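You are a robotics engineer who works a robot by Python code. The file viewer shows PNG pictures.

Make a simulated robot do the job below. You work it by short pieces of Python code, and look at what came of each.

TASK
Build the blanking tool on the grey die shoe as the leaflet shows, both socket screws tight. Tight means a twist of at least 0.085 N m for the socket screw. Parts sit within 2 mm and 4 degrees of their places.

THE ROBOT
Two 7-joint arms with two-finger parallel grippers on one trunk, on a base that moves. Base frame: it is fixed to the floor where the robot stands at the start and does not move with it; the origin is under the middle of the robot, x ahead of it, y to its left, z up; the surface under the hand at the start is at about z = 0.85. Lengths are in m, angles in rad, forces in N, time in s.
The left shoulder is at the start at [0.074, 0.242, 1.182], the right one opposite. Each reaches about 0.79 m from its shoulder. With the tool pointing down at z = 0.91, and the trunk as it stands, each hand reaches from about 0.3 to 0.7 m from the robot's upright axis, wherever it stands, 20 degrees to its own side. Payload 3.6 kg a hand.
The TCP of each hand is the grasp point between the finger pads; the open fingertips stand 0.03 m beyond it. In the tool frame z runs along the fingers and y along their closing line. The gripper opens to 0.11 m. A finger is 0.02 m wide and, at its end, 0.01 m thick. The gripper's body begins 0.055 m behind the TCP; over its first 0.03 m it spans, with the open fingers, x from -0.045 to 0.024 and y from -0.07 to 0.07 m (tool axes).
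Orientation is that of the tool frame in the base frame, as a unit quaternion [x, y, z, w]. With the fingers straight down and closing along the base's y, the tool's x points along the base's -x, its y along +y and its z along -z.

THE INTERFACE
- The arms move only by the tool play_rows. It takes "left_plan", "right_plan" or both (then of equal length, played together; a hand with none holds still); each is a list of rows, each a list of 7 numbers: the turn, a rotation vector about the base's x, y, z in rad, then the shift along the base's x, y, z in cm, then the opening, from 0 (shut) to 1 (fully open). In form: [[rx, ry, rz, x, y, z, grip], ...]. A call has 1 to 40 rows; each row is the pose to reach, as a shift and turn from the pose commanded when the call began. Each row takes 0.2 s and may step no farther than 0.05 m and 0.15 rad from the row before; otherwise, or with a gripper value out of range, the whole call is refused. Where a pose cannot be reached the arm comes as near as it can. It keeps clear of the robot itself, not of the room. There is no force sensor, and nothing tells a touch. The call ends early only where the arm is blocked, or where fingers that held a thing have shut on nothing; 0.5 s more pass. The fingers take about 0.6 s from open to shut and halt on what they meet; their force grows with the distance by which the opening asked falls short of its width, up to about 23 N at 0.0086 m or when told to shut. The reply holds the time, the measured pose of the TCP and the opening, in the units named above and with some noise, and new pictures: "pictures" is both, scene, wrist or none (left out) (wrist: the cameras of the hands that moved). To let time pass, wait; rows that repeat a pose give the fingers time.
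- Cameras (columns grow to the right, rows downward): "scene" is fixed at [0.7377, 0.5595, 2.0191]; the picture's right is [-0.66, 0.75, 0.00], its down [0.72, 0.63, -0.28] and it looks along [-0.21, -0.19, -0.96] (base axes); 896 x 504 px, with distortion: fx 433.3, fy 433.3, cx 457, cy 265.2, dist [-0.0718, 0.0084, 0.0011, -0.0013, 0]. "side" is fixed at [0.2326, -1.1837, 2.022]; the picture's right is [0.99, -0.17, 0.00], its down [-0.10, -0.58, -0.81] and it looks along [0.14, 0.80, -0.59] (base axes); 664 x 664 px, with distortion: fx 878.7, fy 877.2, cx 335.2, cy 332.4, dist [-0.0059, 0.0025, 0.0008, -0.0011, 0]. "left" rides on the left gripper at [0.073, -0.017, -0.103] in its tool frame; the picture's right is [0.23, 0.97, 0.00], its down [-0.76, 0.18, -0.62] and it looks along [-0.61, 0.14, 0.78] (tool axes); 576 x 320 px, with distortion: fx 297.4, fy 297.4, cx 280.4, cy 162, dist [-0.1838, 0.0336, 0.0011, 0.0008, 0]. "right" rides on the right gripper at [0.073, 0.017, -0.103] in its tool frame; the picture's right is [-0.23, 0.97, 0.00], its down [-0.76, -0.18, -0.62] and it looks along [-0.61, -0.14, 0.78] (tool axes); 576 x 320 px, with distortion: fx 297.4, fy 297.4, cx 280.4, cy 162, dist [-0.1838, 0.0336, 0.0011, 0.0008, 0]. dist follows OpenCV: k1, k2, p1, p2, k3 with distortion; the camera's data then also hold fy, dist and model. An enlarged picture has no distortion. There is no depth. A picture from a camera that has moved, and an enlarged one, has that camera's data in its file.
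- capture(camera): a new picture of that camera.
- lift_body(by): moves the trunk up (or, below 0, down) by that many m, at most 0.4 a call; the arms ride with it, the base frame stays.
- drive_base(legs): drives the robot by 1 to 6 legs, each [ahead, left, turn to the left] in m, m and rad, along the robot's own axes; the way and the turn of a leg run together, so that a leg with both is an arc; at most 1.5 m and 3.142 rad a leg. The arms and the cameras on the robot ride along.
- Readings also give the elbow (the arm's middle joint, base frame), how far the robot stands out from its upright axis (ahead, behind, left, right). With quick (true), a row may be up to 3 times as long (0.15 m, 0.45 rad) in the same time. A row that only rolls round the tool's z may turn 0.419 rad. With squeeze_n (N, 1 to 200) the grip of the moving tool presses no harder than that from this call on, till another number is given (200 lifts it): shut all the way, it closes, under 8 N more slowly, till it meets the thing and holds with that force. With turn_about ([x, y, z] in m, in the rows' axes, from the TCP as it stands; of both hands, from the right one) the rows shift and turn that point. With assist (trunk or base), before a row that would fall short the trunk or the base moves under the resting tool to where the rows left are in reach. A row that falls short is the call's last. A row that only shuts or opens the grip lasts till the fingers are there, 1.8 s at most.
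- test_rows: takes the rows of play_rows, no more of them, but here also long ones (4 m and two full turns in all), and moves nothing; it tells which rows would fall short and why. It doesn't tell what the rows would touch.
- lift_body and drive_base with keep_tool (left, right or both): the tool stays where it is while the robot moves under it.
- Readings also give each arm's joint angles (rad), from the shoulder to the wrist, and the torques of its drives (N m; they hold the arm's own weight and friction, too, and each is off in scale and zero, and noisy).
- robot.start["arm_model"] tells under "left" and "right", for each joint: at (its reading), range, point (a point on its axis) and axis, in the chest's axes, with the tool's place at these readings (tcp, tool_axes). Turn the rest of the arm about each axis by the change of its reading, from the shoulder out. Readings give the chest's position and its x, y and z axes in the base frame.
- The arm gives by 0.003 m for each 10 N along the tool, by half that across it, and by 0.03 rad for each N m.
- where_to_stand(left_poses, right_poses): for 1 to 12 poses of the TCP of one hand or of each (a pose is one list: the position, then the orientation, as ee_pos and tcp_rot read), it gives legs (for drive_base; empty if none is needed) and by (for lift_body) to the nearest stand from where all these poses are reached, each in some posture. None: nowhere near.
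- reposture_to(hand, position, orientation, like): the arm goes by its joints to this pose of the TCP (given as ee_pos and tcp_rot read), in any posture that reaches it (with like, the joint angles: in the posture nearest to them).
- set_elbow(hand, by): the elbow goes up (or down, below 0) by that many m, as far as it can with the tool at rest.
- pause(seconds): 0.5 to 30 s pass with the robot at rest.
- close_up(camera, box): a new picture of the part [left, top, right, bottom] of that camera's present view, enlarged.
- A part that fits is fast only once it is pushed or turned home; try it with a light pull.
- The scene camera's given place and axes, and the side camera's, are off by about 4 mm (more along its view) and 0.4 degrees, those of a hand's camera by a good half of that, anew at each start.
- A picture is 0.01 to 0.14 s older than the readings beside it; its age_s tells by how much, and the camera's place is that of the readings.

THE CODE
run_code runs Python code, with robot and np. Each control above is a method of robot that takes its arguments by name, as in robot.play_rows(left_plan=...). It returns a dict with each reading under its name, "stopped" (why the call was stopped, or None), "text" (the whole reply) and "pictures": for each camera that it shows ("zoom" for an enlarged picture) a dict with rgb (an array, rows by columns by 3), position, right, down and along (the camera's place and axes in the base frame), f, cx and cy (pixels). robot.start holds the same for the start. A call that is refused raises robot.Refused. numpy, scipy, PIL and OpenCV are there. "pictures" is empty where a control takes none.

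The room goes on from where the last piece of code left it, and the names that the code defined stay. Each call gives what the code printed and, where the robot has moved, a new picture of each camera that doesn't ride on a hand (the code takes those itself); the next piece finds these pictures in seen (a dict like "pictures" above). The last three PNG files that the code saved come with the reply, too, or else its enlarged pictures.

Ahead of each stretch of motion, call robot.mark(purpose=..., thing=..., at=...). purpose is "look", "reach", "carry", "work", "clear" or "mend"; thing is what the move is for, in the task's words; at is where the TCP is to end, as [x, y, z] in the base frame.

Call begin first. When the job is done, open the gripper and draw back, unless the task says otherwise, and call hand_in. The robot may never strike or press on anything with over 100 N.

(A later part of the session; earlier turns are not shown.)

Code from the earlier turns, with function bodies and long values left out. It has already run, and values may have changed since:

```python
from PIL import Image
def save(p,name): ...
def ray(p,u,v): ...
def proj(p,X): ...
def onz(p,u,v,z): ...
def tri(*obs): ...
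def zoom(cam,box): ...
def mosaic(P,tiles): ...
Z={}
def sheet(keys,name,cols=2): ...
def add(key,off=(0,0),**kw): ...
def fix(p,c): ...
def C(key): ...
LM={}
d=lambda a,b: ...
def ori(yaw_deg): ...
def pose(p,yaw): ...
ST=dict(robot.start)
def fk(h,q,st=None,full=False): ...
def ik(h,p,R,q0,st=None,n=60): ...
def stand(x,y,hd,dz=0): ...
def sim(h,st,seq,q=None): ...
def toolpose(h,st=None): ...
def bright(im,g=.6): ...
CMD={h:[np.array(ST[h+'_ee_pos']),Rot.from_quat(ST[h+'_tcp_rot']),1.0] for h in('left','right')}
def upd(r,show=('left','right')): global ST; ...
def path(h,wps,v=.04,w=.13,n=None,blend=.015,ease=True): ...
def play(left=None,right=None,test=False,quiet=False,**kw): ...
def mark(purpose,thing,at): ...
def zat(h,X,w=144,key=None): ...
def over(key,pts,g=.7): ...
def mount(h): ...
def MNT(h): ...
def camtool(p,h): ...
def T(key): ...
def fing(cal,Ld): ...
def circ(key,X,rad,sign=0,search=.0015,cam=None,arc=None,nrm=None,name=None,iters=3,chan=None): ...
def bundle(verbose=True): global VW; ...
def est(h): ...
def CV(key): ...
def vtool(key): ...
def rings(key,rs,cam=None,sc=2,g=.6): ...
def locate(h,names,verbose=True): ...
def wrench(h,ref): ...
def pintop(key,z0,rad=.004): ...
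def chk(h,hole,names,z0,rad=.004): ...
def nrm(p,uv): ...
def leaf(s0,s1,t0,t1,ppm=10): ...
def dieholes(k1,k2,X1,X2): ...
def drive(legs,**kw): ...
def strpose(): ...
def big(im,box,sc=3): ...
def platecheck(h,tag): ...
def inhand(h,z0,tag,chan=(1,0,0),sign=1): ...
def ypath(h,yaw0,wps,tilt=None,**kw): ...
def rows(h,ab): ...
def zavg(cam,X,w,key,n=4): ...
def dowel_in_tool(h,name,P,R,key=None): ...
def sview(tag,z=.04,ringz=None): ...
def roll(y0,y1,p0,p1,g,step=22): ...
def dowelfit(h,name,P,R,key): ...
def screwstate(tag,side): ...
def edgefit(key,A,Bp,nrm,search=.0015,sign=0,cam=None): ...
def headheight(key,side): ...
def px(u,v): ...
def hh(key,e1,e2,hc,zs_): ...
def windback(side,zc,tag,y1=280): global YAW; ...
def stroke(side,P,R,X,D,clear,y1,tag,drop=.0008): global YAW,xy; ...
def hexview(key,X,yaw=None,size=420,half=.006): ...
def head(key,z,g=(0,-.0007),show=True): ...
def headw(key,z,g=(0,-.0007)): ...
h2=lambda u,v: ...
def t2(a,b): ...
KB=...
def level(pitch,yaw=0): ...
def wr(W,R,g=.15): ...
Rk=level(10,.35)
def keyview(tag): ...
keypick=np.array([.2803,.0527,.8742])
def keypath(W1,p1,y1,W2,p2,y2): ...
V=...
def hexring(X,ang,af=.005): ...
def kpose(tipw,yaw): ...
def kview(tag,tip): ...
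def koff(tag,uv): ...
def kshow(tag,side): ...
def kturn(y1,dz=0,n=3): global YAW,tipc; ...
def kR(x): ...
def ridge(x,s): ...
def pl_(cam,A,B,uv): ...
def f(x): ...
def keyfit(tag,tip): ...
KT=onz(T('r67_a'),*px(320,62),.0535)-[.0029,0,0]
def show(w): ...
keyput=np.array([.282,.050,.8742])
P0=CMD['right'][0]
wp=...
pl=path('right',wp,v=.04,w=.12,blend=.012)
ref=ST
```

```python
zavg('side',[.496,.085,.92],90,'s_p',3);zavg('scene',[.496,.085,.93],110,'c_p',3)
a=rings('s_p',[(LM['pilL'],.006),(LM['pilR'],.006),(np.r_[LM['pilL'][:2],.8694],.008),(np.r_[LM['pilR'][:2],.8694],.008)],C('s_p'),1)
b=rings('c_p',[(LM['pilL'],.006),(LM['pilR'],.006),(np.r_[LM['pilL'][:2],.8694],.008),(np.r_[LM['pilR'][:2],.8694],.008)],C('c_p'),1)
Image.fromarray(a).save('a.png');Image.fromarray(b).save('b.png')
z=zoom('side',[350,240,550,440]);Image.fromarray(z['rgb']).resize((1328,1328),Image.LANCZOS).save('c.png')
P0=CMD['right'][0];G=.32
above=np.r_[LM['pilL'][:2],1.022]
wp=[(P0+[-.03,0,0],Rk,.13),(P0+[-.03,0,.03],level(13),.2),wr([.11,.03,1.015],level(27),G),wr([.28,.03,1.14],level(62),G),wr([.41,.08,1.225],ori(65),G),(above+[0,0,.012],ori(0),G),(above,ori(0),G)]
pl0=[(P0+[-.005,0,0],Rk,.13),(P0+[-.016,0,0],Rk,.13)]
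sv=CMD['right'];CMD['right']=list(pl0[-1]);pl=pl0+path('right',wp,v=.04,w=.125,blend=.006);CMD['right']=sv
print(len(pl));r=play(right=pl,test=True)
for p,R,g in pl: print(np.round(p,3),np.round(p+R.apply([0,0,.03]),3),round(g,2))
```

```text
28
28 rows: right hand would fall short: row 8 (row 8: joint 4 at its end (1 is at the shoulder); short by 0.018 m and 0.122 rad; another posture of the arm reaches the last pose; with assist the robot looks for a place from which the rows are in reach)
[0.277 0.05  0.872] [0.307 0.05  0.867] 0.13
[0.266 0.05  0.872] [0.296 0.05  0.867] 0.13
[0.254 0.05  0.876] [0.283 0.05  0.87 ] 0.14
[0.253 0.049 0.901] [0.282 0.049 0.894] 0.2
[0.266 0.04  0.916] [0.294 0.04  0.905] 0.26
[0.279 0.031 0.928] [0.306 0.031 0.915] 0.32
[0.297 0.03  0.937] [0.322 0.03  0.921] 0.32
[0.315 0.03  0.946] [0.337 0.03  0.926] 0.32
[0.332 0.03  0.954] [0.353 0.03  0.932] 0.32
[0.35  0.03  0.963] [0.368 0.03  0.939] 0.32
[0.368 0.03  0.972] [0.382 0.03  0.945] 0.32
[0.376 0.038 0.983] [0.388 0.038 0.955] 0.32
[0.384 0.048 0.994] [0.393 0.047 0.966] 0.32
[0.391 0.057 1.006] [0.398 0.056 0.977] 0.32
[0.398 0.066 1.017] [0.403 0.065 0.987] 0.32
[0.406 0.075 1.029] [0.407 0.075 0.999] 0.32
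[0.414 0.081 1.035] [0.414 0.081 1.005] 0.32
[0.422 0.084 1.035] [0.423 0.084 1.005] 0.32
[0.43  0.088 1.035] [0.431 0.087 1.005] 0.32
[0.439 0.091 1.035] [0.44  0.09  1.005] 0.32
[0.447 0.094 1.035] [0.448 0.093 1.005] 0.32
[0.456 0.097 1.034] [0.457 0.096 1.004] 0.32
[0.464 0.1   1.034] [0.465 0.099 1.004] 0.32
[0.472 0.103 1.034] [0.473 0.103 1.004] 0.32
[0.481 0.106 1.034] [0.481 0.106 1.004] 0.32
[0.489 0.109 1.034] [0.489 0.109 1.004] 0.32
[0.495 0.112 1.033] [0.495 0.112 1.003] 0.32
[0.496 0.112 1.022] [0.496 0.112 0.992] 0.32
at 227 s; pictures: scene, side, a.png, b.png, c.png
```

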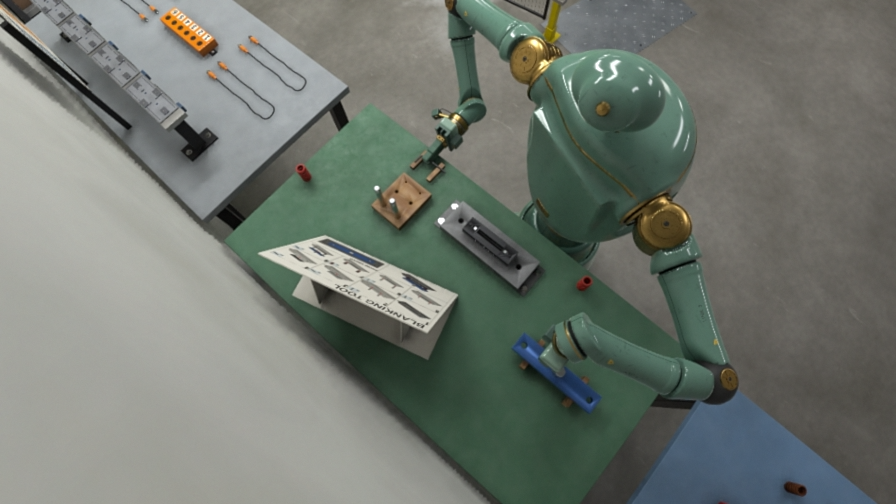

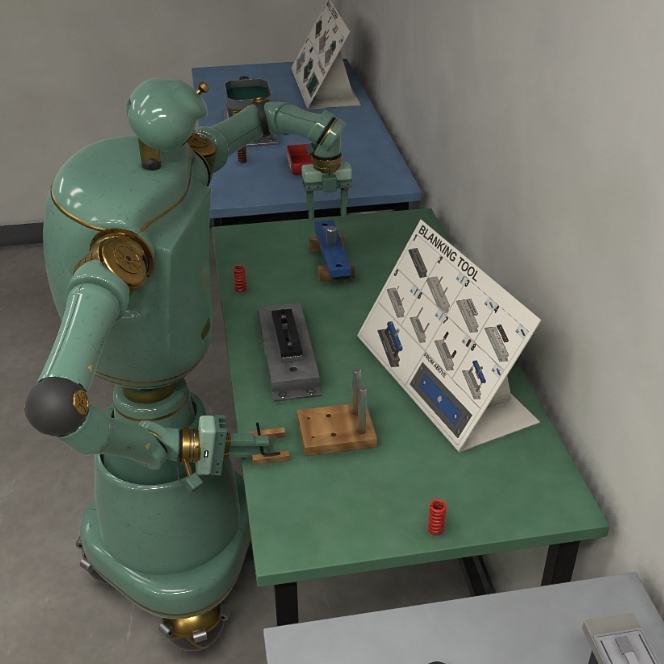

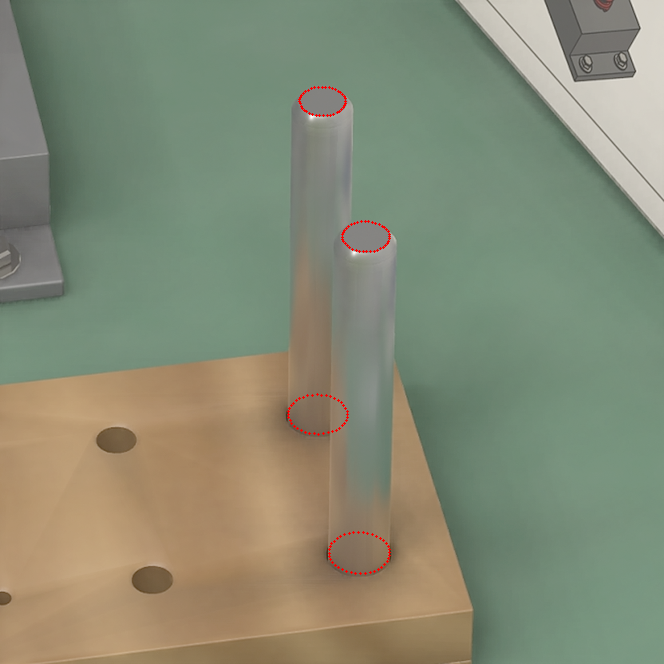

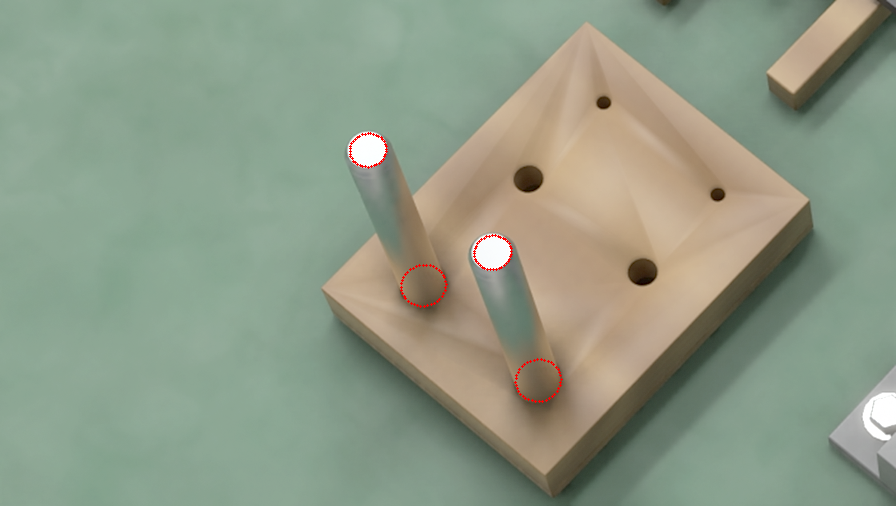

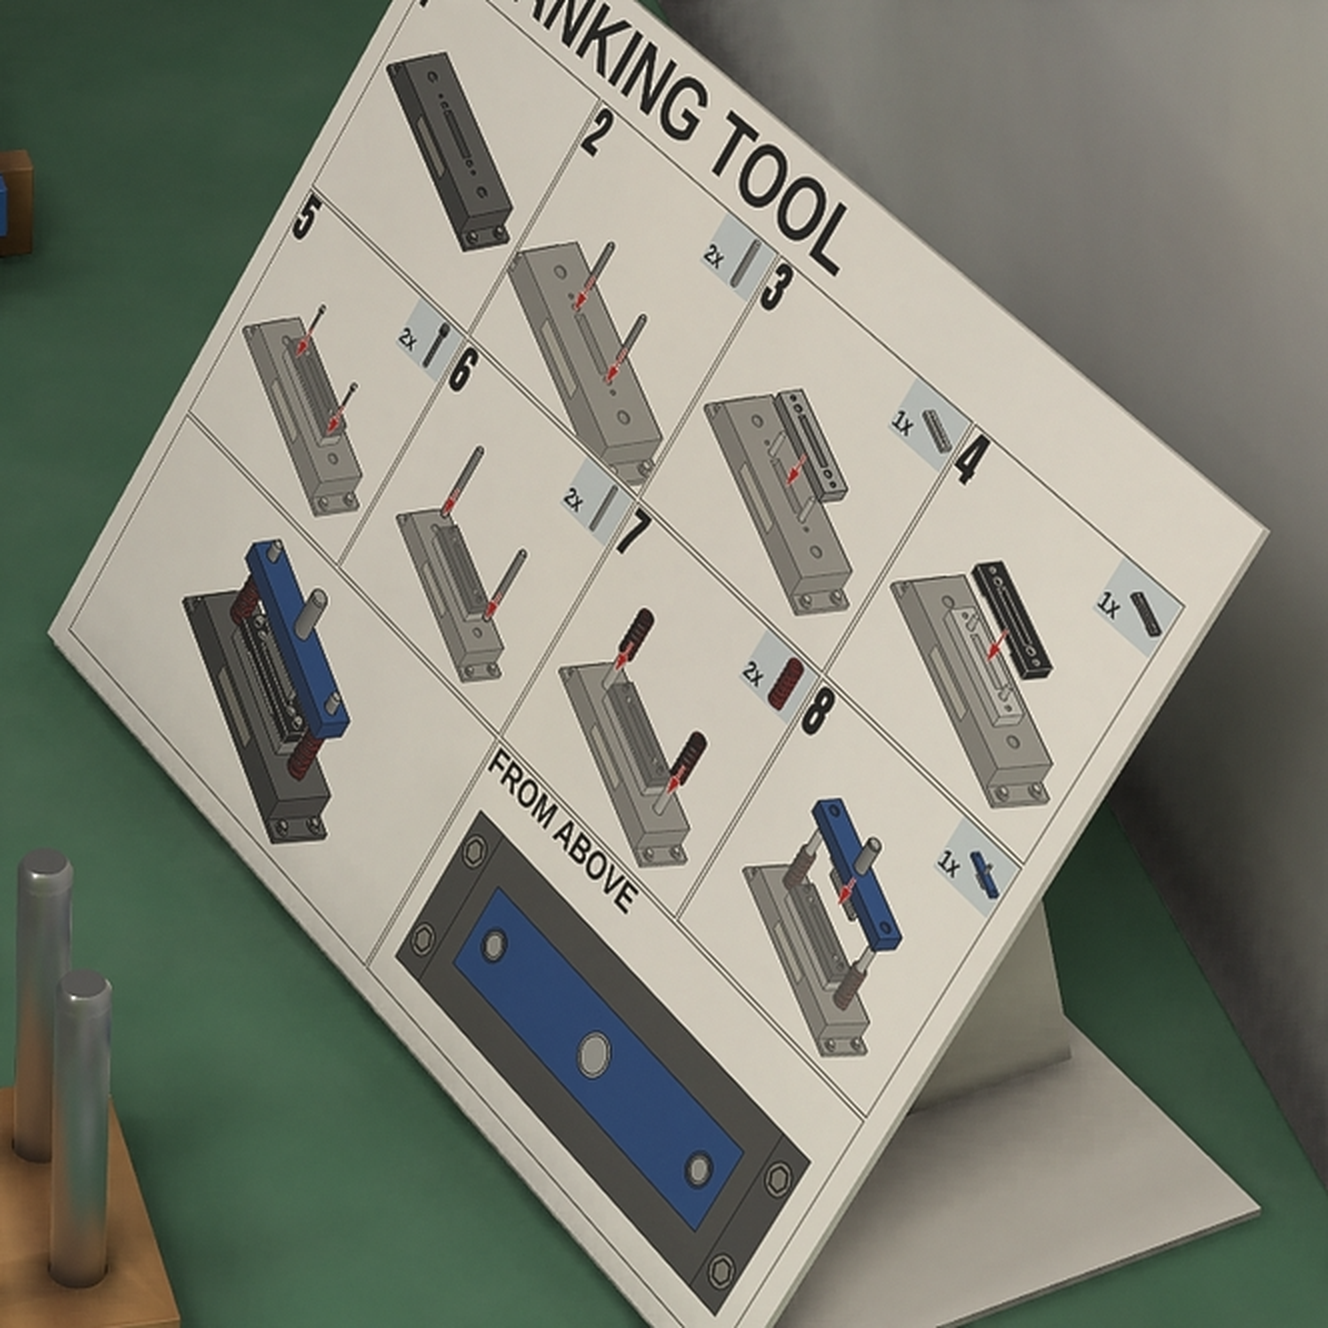

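```python
def mk(W1,p1,W2,p2,y2,W3,y3):
    wp=[(P0+[-.028,0,0],Rk,.13),(P0+[-.028,-.003,.027],level(12),.18),wr(W1,level(p1),.25),wr(W2,level(p2,y2),G),wr(W3,ori(y3),G),(above+[0,0,.012],ori(0),G),(above,ori(0),G)]
    sv=CMD['right'];CMD['right']=list(pl0[-1]);pl=pl0+path('right',wp,v=.04,w=.135,blend=.006);CMD['right']=sv;return pl
PP={'a':mk([.11,.02,1.0],25,[.28,.02,1.12],62,0,[.41,.08,1.22],65),'b':mk([.11,.0,1.0],25,[.28,.0,1.12],62,0,[.41,.06,1.22],55),'c':mk([.11,.01,1.0],25,[.28,.02,1.12],62,-15,[.42,.08,1.22],45)}
for k,p in PP.items(): print(k);play(right=p,test=True)
```

```text
a
26 rows: every row is in reach
b
26 rows: every row is in reach
c
24 rows: every row is in reach
at 227 s; pictures: scene, side
```

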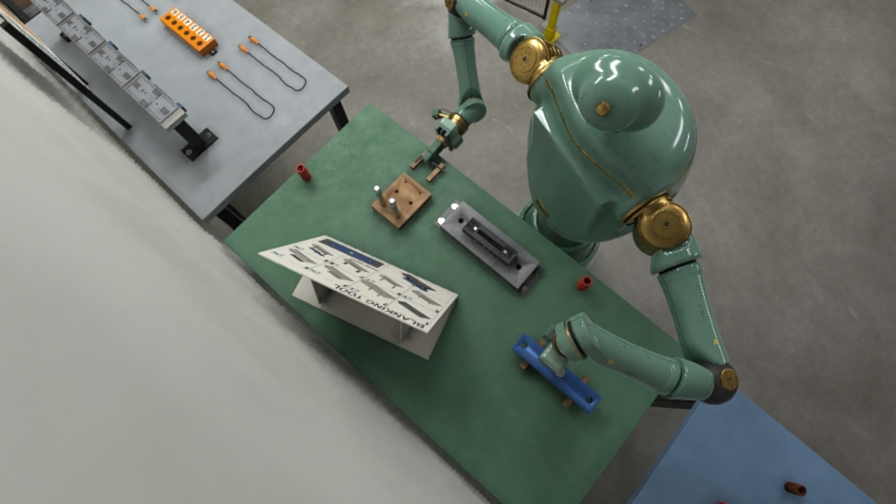

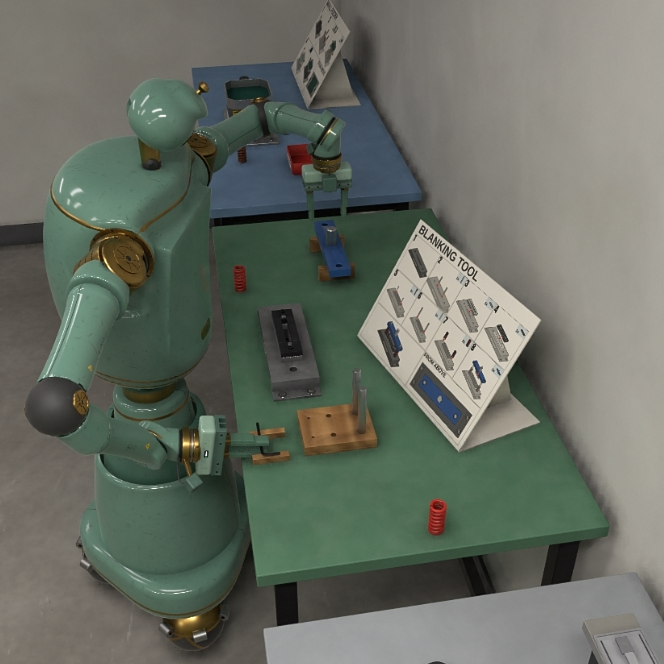

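```python
pl=PP['c']
for p,R,g in pl[:16]: print(np.round(p,3),'lowtip',np.round(p+R.apply([0,g*.055+.01,.03]),3))
mark('clear','hex key',pl[2][0]);play(right=pl[:3],quiet=True)
mark('reach','guide pillar',pl[-1][0]);play(right=pl[3:]);P,R=est('right')
zavg('right',LM['pilL'],110,'r79_t',3);zavg('right',np.r_[LM['pilL'][:2],.8694],96,'r79_b',3)
print(circ('r79_t',LM['pilL'],.006,-1,search=.002))
zavg('side',[.31,.06,.865],70,'s_t',2)
sheet([rings('r79_t',[(LM['pilL'],.006)],C('r79_t'),1),rings('r79_b',[(np.r_[LM['pilL'][:2],.8694],.008)],C('r79_b'),1),robot.capture(camera='right')['pictures']['right']['rgb'],Z['s_t']['rgb'][172:492,44:620]],'a.png')
```

```text
[0.277 0.05  0.872] lowtip [0.304 0.05  0.85 ]
[0.266 0.05  0.872] lowtip [0.293 0.05  0.85 ]
[0.255 0.049 0.877] lowtip [0.281 0.05  0.854]
[0.257 0.044 0.901] lowtip [0.281 0.044 0.874]
[0.273 0.022 0.913] lowtip [0.293 0.022 0.881]
[0.289 0.009 0.922] lowtip [0.304 0.009 0.887]
[0.305 0.006 0.929] lowtip [0.315 0.006 0.891]
[0.321 0.004 0.935] lowtip [0.326 0.004 0.896]
[0.337 0.001 0.941] lowtip [0.337 0.002 0.901]
[ 0.353 -0.001  0.947] lowtip [0.347 0.001 0.907]
[ 0.368 -0.     0.955] lowtip [0.357 0.003 0.915]
[0.378 0.015 0.969] lowtip [0.365 0.021 0.931]
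[0.387 0.03  0.983] lowtip [0.372 0.039 0.946]
[0.397 0.045 0.997] lowtip [0.38  0.057 0.962]
[0.407 0.06  1.011] lowtip [0.389 0.076 0.978]
[0.417 0.075 1.026] lowtip [0.398 0.094 0.995]
t=232.3 right pos [0.4957 0.111  1.0244] err mm [-0.5 -1.   2.4] rot err mrad [ 2. -4.  4.] open 0.0344 
   q [1.625, 0.661, -1.344, 1.66, 2.269, -2.169, 1.398] tau [16.2, 0.93, 7.69, 0.4, 0.08, 0.08, -0.02]
 est [0.4963 0.1106 1.0242] vs cmd mm [ 0.1 -1.4  2.2] fk [-1.1 -1.7  1.2] rot [ 1.6 -3.4  3.9]
(array([0.4975, 0.1105, 0.9769]), np.float64(12.91), 0.021)
a.png cell 576 320
at 232 s; pictures: scene, side, a.png
```

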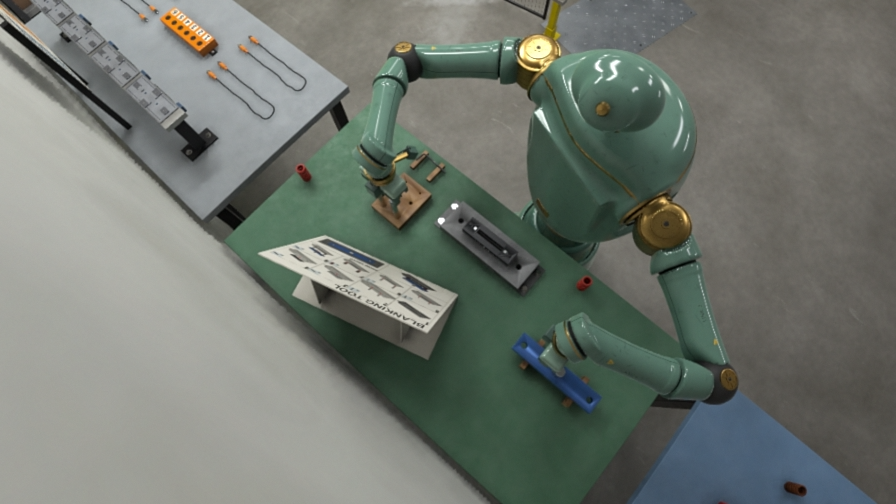

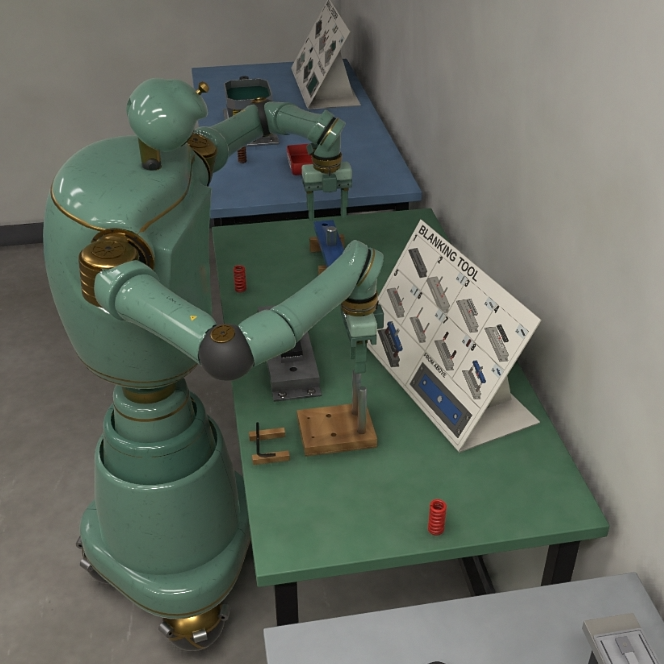

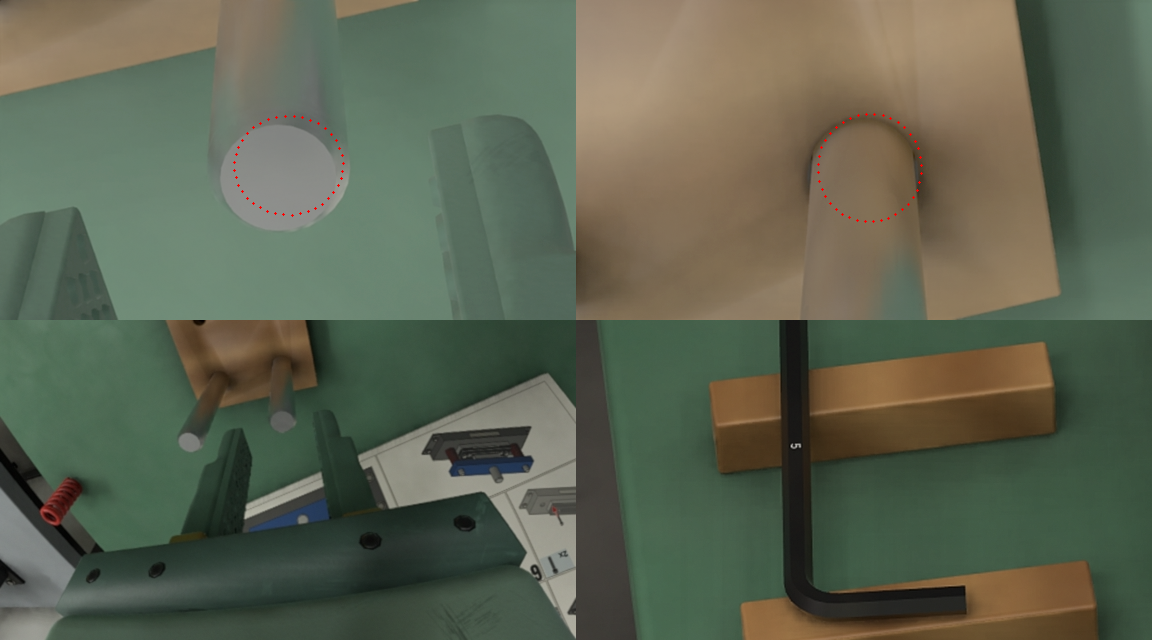

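```python
def piltop(tag,z0):
    P,R=toolpose('right');k='r'+tag+'_t';zavg('right',P+R.apply([0,0,z0]),130,k,3)
    best=None
    for sg in (-1,1):
        try:
            q=circ(k,[0,-.0005,z0],.0064,sg,search=.002,cam=T(k));q=circ(k,q[0],.0064,sg,search=.0007,cam=T(k));print('  top in tool',sg,q)
            if best is None or q[2]<best[2]: best=q
        except Exception as e: print(e)
    return best,k
q,k=piltop('79',P[2]-.9769)
X=P+R.apply(q[0]+[0,.0007,0]);print(X)
tg=np.r_[X[:2]+[0,.0007],.964]
mark('reach','guide pillar',tg);play(right=path('right',[(tg,None,.27)],v=.03));P,R=est('right')
q,k=piltop('80',P[2]-.9769)
zavg('right',np.r_[LM['pilL'][:2],.8694],96,'r80_b',3);zavg('side',[.496,.11,.95],70,'s_t',2)
sheet([rings(k,[(q[0],.0064)],T(k),1),rings('r80_b',[([0,-.0007,P[2]-.8694],.008)],T('r80_b'),1),robot.capture(camera='right')['pictures']['right']['rgb'],Z['s_t']['rgb'][172:492,44:620]],'a.png')
```

```text
top in tool -1 (array([-0.0005,  0.0002,  0.0473]), np.float64(12.9), 0.021)
  top in tool 1 (array([ 0.0012, -0.0001,  0.0473]), np.float64(13.3), 0.134)
[0.4969 0.1116 0.9769]
t=233.4 right pos [0.4981 0.1134 0.9651] err mm [1.2 1.1 1.1] rot err mrad [ 2. -4.  4.] open 0.0315 
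   q [1.471, 0.648, -1.304, 1.651, 2.096, -2.094, 1.333] tau [16.5, 0.77, 7.4, 1.12, 0.05, 0.14, -0.06]
 est [0.4984 0.1131 0.9654] vs cmd mm [1.5 0.9 1.4] fk [1.1 0.9 2.6] rot [ 1.7 -2.2  2.8]
  top in tool -1 (array([ 0.0021, -0.0005, -0.0115]), np.float64(13.56), 0.094)
  top in tool 1 (array([ 0.0021, -0.0008, -0.0115]), np.float64(12.8), 0.033)
a.png cell 576 320
at 233 s; pictures: scene, side, a.png
```

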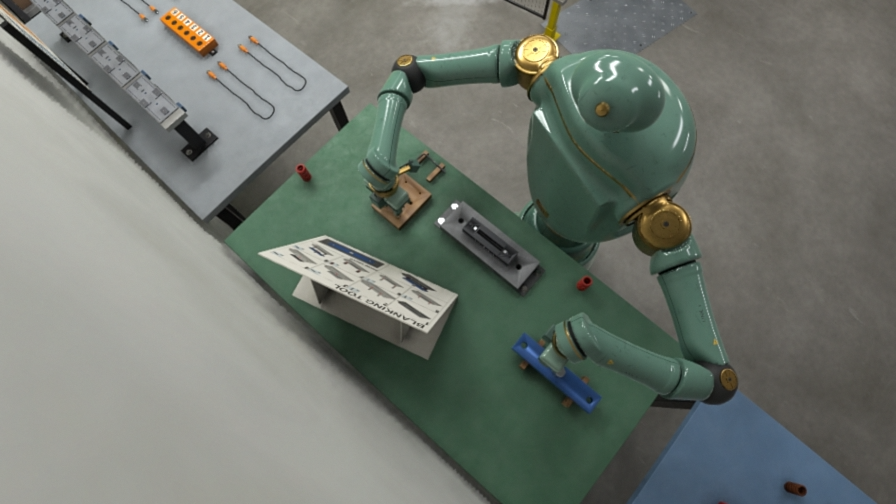

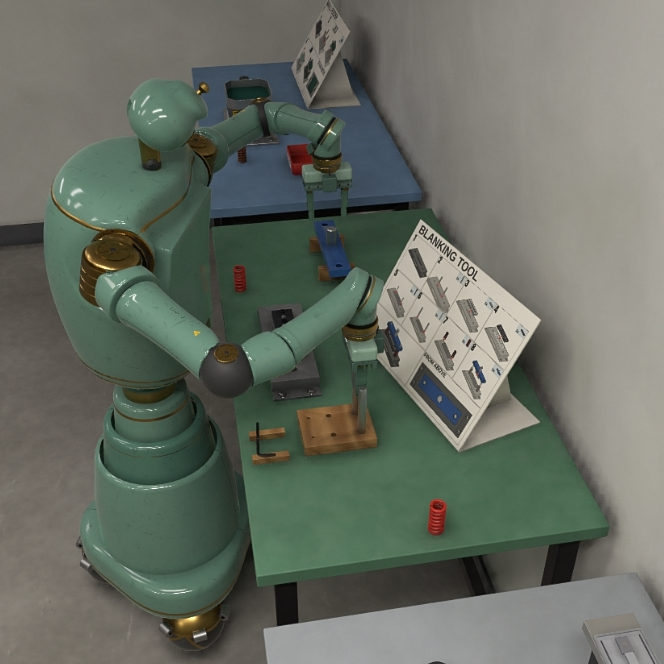

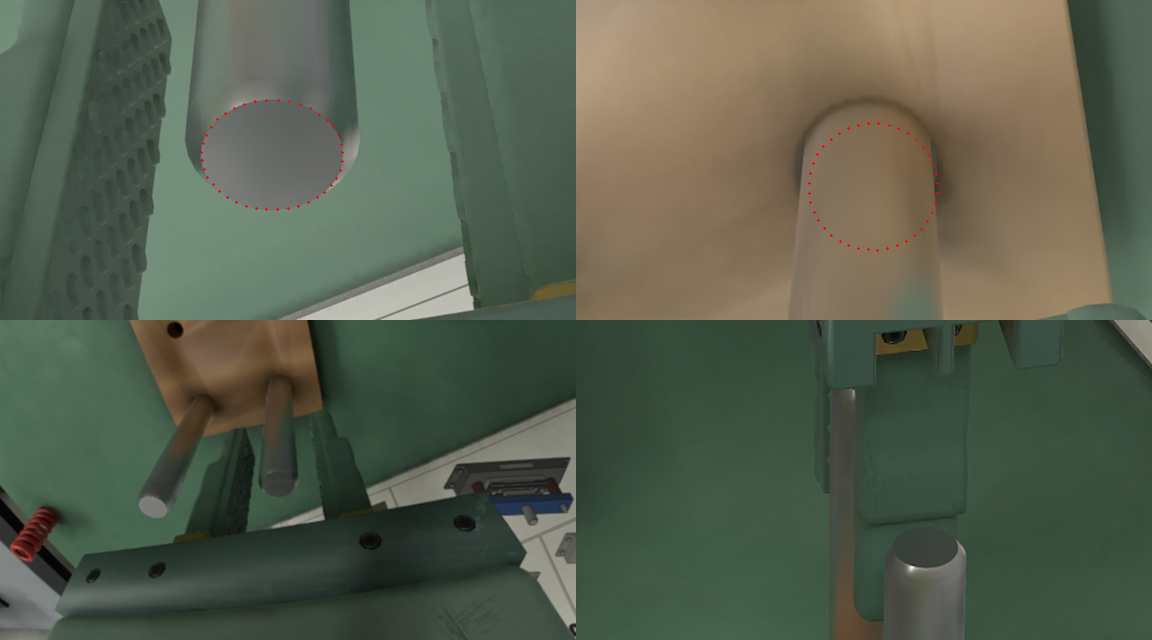

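```python
P0=CMD['right'][0]
mark('reach','guide pillar',P0);play(right=[(P0,ori(0),0)],quiet=True);print(ST['right_opening'])
up=P0+[0,0,.045];mark('carry','guide pillar',up)
play(right=[(P0+[.0005,.0003,.004],ori(0),0),(P0+[.0008,.0005,.012],ori(0),0),(P0+[.0008,.0005,.024],ori(0),0),(P0+[0,.002,.038],ori(0),0),(P0+[-.002,.008,.048],ori(0),0)]);P,R=est('right')
q,k=piltop('81',-.0115)
zavg('right',P+R.apply([.002,0,.112]),96,'r81_b',3);zavg('side',P+[0,0,-.07],70,'s_t',2)
a=rings('s_t',[(P+R.apply([.002,0,.112]),.0064)],C('s_t'),1)
Image.fromarray(a).save('b.png')
sheet([rings(k,[(q[0],.0064)],T(k),1),rings('r81_b',[([.002,-.0007,.108],.008)],T('r81_b'),1)],'a.png')
```

```text
0.0155
t=236.0 right pos [0.494  0.1231 1.0145] err mm [-0.9  2.8  2.5] rot err mrad [ 2. -4.  4.] open 0.0155 
   q [1.606, 0.649, -1.342, 1.682, 2.248, -2.157, 1.422] tau [17.78, -0.12, 7.83, 0.41, 0.19, -0.04, 0.04]
 est [0.4949 0.1223 1.0143] vs cmd mm [-0.   2.   2.3] fk [-0.8  2.   3.8] rot [ 1.4 -2.3  4.8]
  top in tool -1 (array([ 0.0013, -0.0006, -0.0115]), np.float64(13.06), 0.16)
  top in tool 1 (array([ 0.0022, -0.0011, -0.0115]), np.float64(12.83), 0.11)
a.png cell 576 320
at 236 s; pictures: scene, side, b.png, a.png
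```

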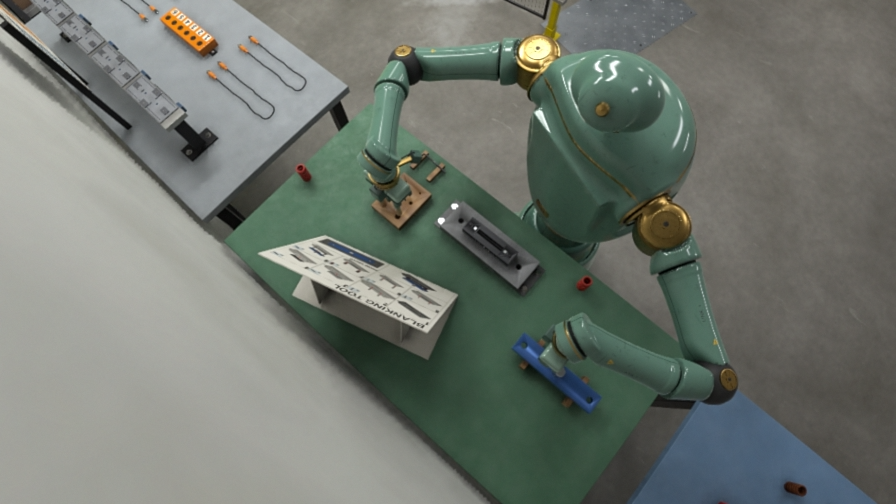

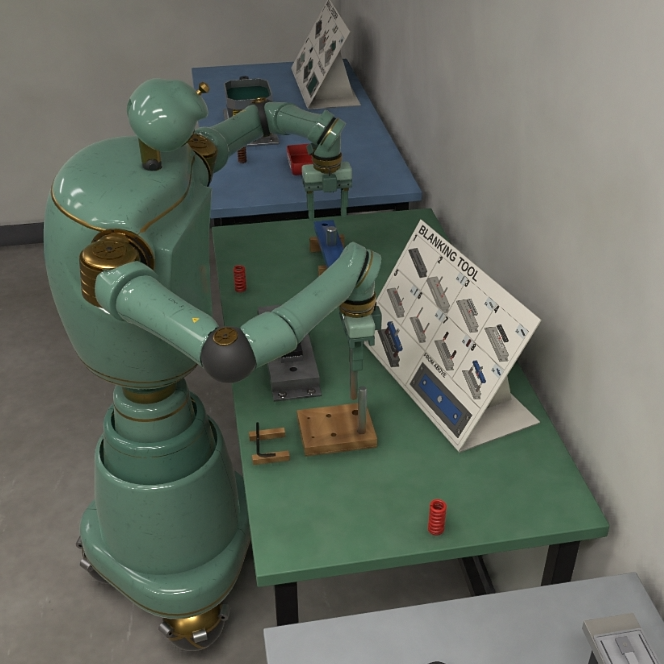

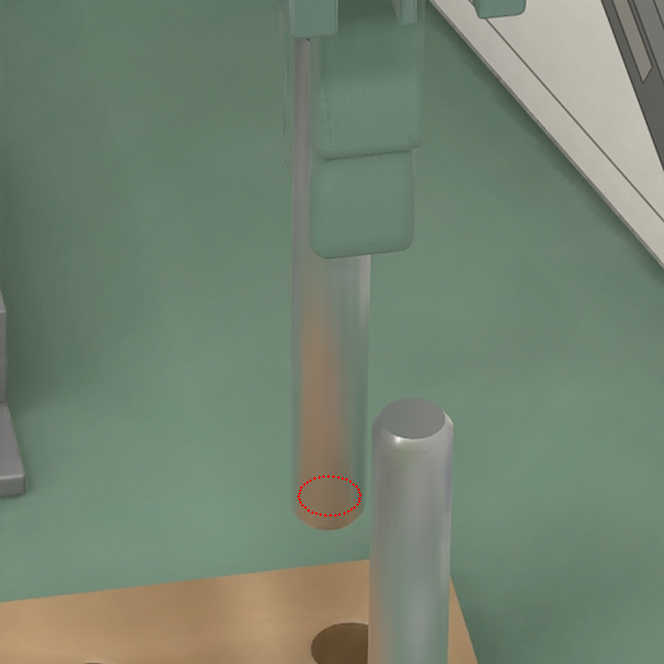

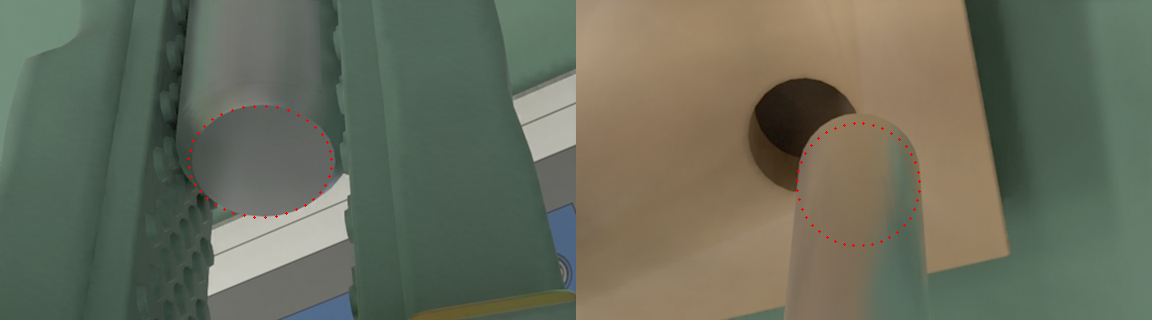

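```python
TIP=np.array([.002,-.0005,.116])
tg=LM['PL']+[.002,.0008,.116+.004]
pl=path('right',[([.475,.17,1.045],None,0),(np.r_[tg[:2]+[.002,-.004],1.047],None,0),(tg+[0,0,.02],None,0),(tg,None,0)],v=.04,blend=.01)
r=play(right=pl,test=True)
if 'every row' in r['text']:
    mark('carry','guide pillar',tg);play(right=pl);ref=ST;P,R=est('right')
def pilview(tag,hole):
    P,R=est('right');k='r'+tag+'_b';zavg('right',LM[hole],96,k,3);zavg('side',LM[hole]+[0,0,.02],60,'s_t',2)
    zh=R.inv().apply(LM[hole]-P)[2];print(' tip above shoe mm',round((zh-TIP[2])*1000,1),'tip-hole by reading',(P+R.apply(TIP)-LM[hole])*1000)
    a=rings(k,[(np.r_[TIP[:2],zh],.0081)],T(k),2,.6)
    Image.fromarray(a).save('a.png');Image.fromarray(rings('s_t',[(LM[hole],.0081)],C('s_t'),1,.6)).save('b.png');return P,R,k,zh
P,R,k,zh=pilview('82','PL')
```

```text
13 rows: every row is in reach
t=239.2 right pos [0.3928 0.4691 0.9975] err mm [ 1.5  1.  -1. ] rot err mrad [-4.  0.  2.] open 0.0155 
   q [1.758, -0.15, -1.581, 1.796, 2.203, -1.88, 2.201] tau [13.81, 1.05, 8.33, -0.14, 0.22, -0.05, 0.02]
 est [0.393  0.469  0.9974] vs cmd mm [ 1.7  1.  -1.1] fk [0.  2.  0.3] rot [-2.6 -0.1  2.2]
 est [0.393  0.469  0.9974] vs cmd mm [ 1.7  1.  -1.1] fk [0.  2.  0.3] rot [-2.6 -0.1  2.2]
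 tip above shoe mm 2.9 tip-hole by reading [1.7453 0.97   2.8916]
at 239 s; pictures: scene, side, a.png, b.png
```

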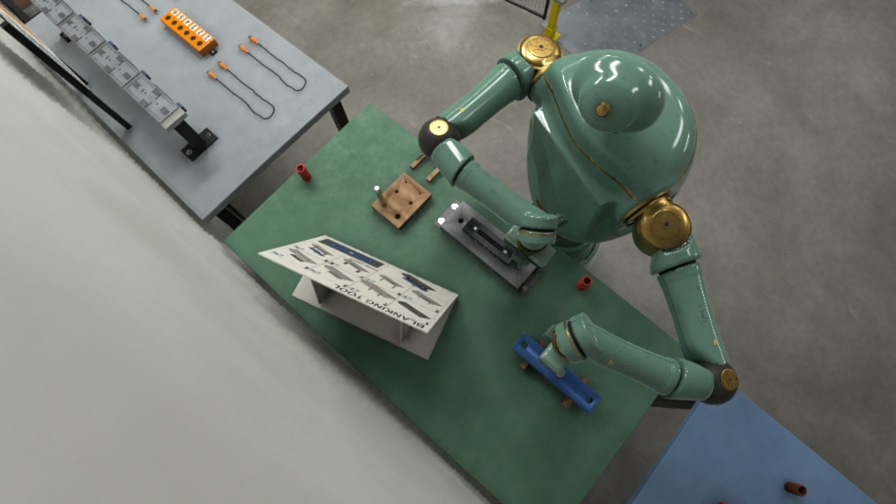

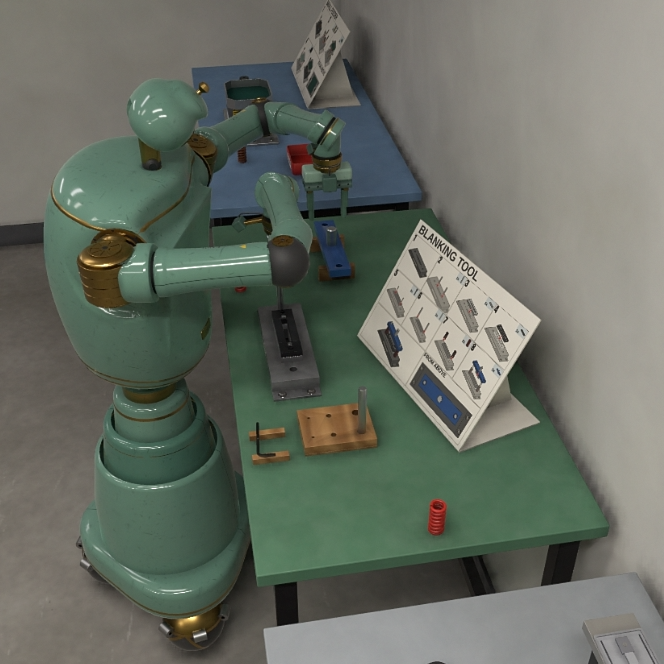

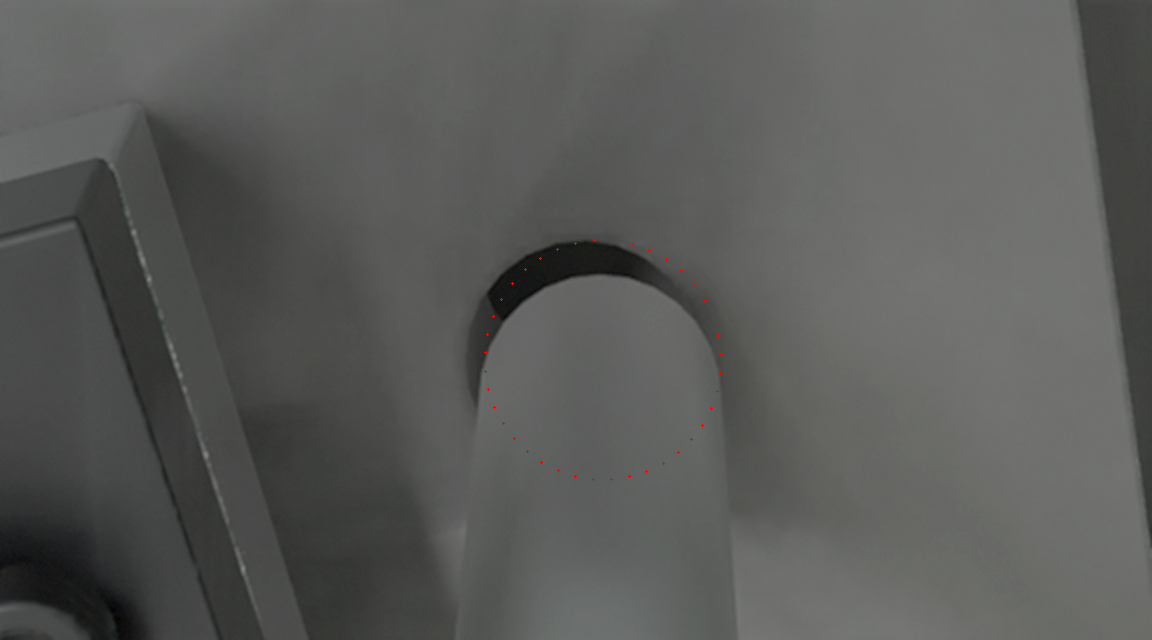

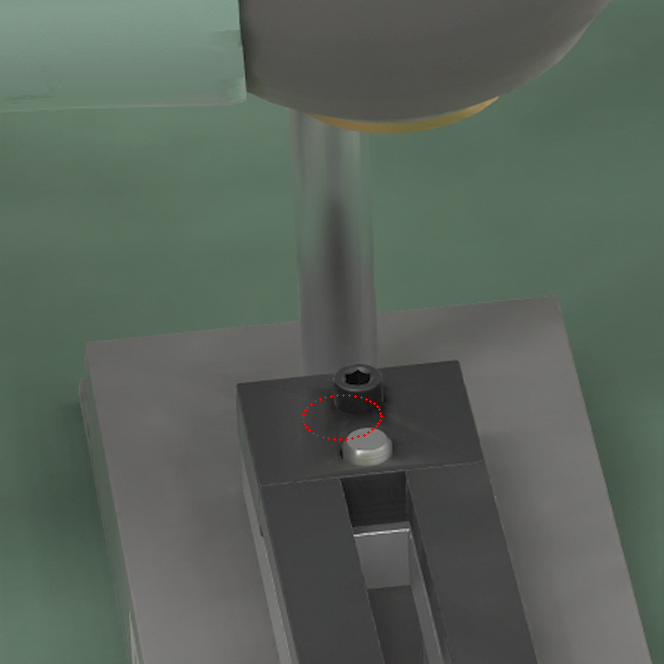

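```python
P0=CMD['right'][0];d=np.array([-.0001,-.0008,0])
mark('carry','guide pillar',P0+d+[0,0,-.011])
play(right=[(P0+d+[0,0,z],ori(0),0) for z in(-.0015,-.004,-.007,-.011)]);wrench('right',ref);P,R,k,zh=pilview('83','PL');q,k=piltop('83',-.0115)
```

```text
t=240.3 right pos [0.3926 0.4691 0.9883] err mm [1.4 1.8 0.8] rot err mrad [-10.   0.   2.] open 0.0155 
   q [1.728, -0.154, -1.587, 1.791, 2.183, -1.895, 2.208] tau [13.62, 0.07, 8.82, -0.17, 0.13, 0.44, 0.09]
 force exerted ~ [ 0.4  3.6 -0.5]
 est [0.3926 0.4684 0.9884] vs cmd mm [1.5 1.2 1. ] fk [0.3 2.7 2.9] rot [-9.1 -0.4  2.3]
 tip above shoe mm -6.0 tip-hole by reading [ 1.4109 -0.3876 -6.0197]
  top in tool -1 (array([ 0.    ,  0.0002, -0.0115]), np.float64(12.85), 0.117)
  top in tool 1 (array([ 0.0021, -0.0009, -0.0115]), np.float64(12.73), 0.085)
at 240 s; pictures: scene, side, a.png, b.png
```

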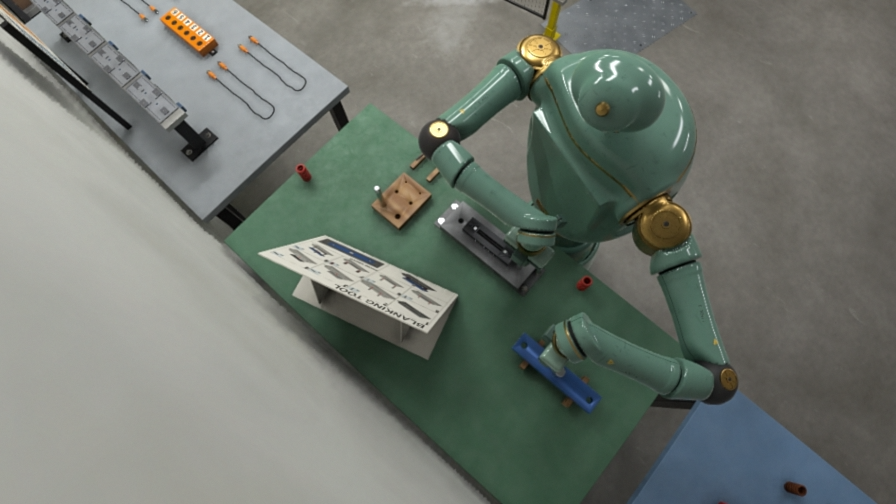

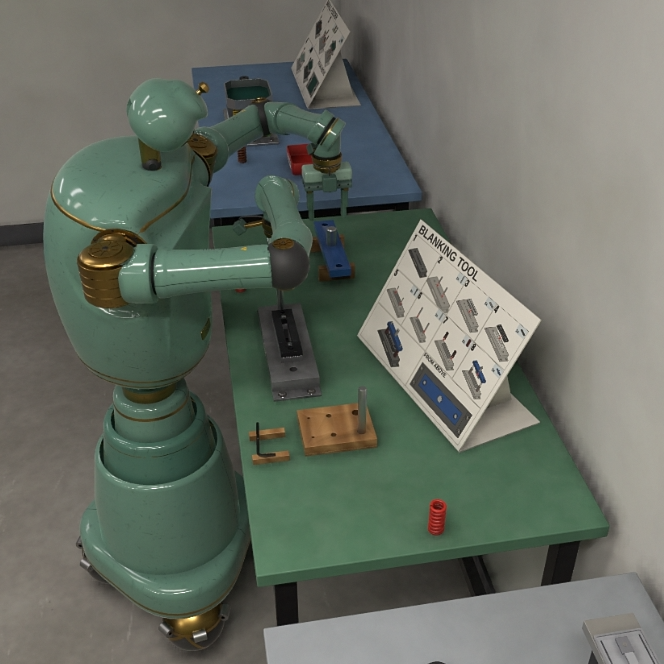

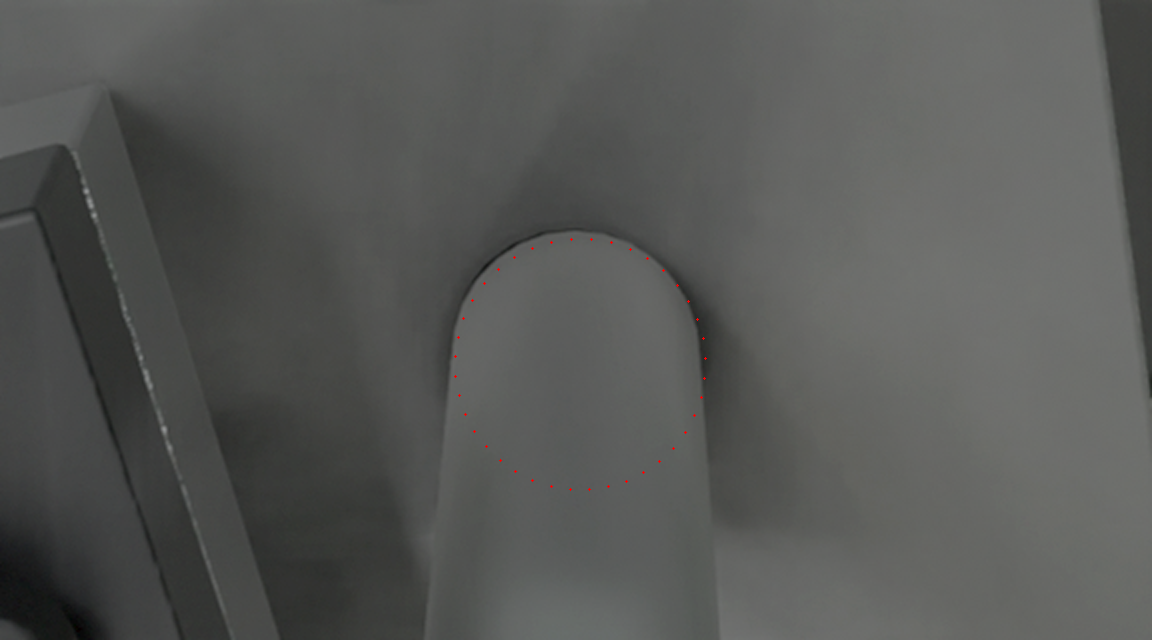

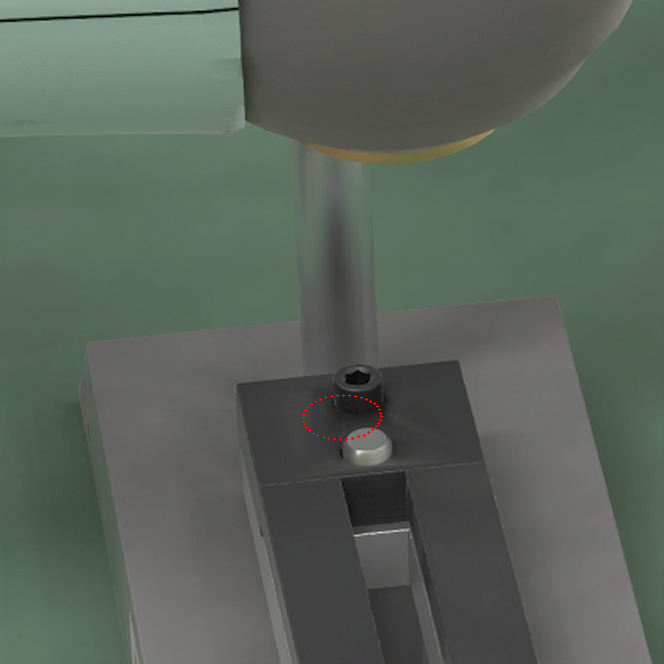

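```python
P0=CMD['right'][0];d=np.array([-.0002,-.0007,0])
mark('work','guide pillar',P0+d+[0,0,-.02])
play(right=[(P0+d+[0,0,z],ori(0),0) for z in(-.003,-.008,-.013,-.017,-.02)]);wrench('right',ref);P,R,k,zh=pilview('84','PL');q,k=piltop('84',-.0115)
```

```text
t=241.5 right pos [0.3907 0.4687 0.9696] err mm [-0.3  2.1  2.1] rot err mrad [-4. -2.  0.] open 0.0155 
   q [1.684, -0.152, -1.62, 1.796, 2.121, -1.871, 2.201] tau [12.66, -0.89, 8.76, 0.84, 0.4, 0.53, 0.02]
 force exerted ~ [-1.5  4.1 -1.4]
 est [0.3912 0.4685 0.9693] vs cmd mm [0.2 2.  1.8] fk [-0.6  3.2  2.5] rot [-4.7 -2.3 -0.1]
 tip above shoe mm -25.2 tip-hole by reading [  0.1471   0.2197 -25.1875]
  top in tool -1 (array([ 0.0021, -0.0007, -0.0115]), np.float64(12.92), 0.078)
  top in tool 1 (array([ 0.0018, -0.0012, -0.0115]), np.float64(13.04), 0.136)
at 242 s; pictures: scene, side, a.png, b.png
```

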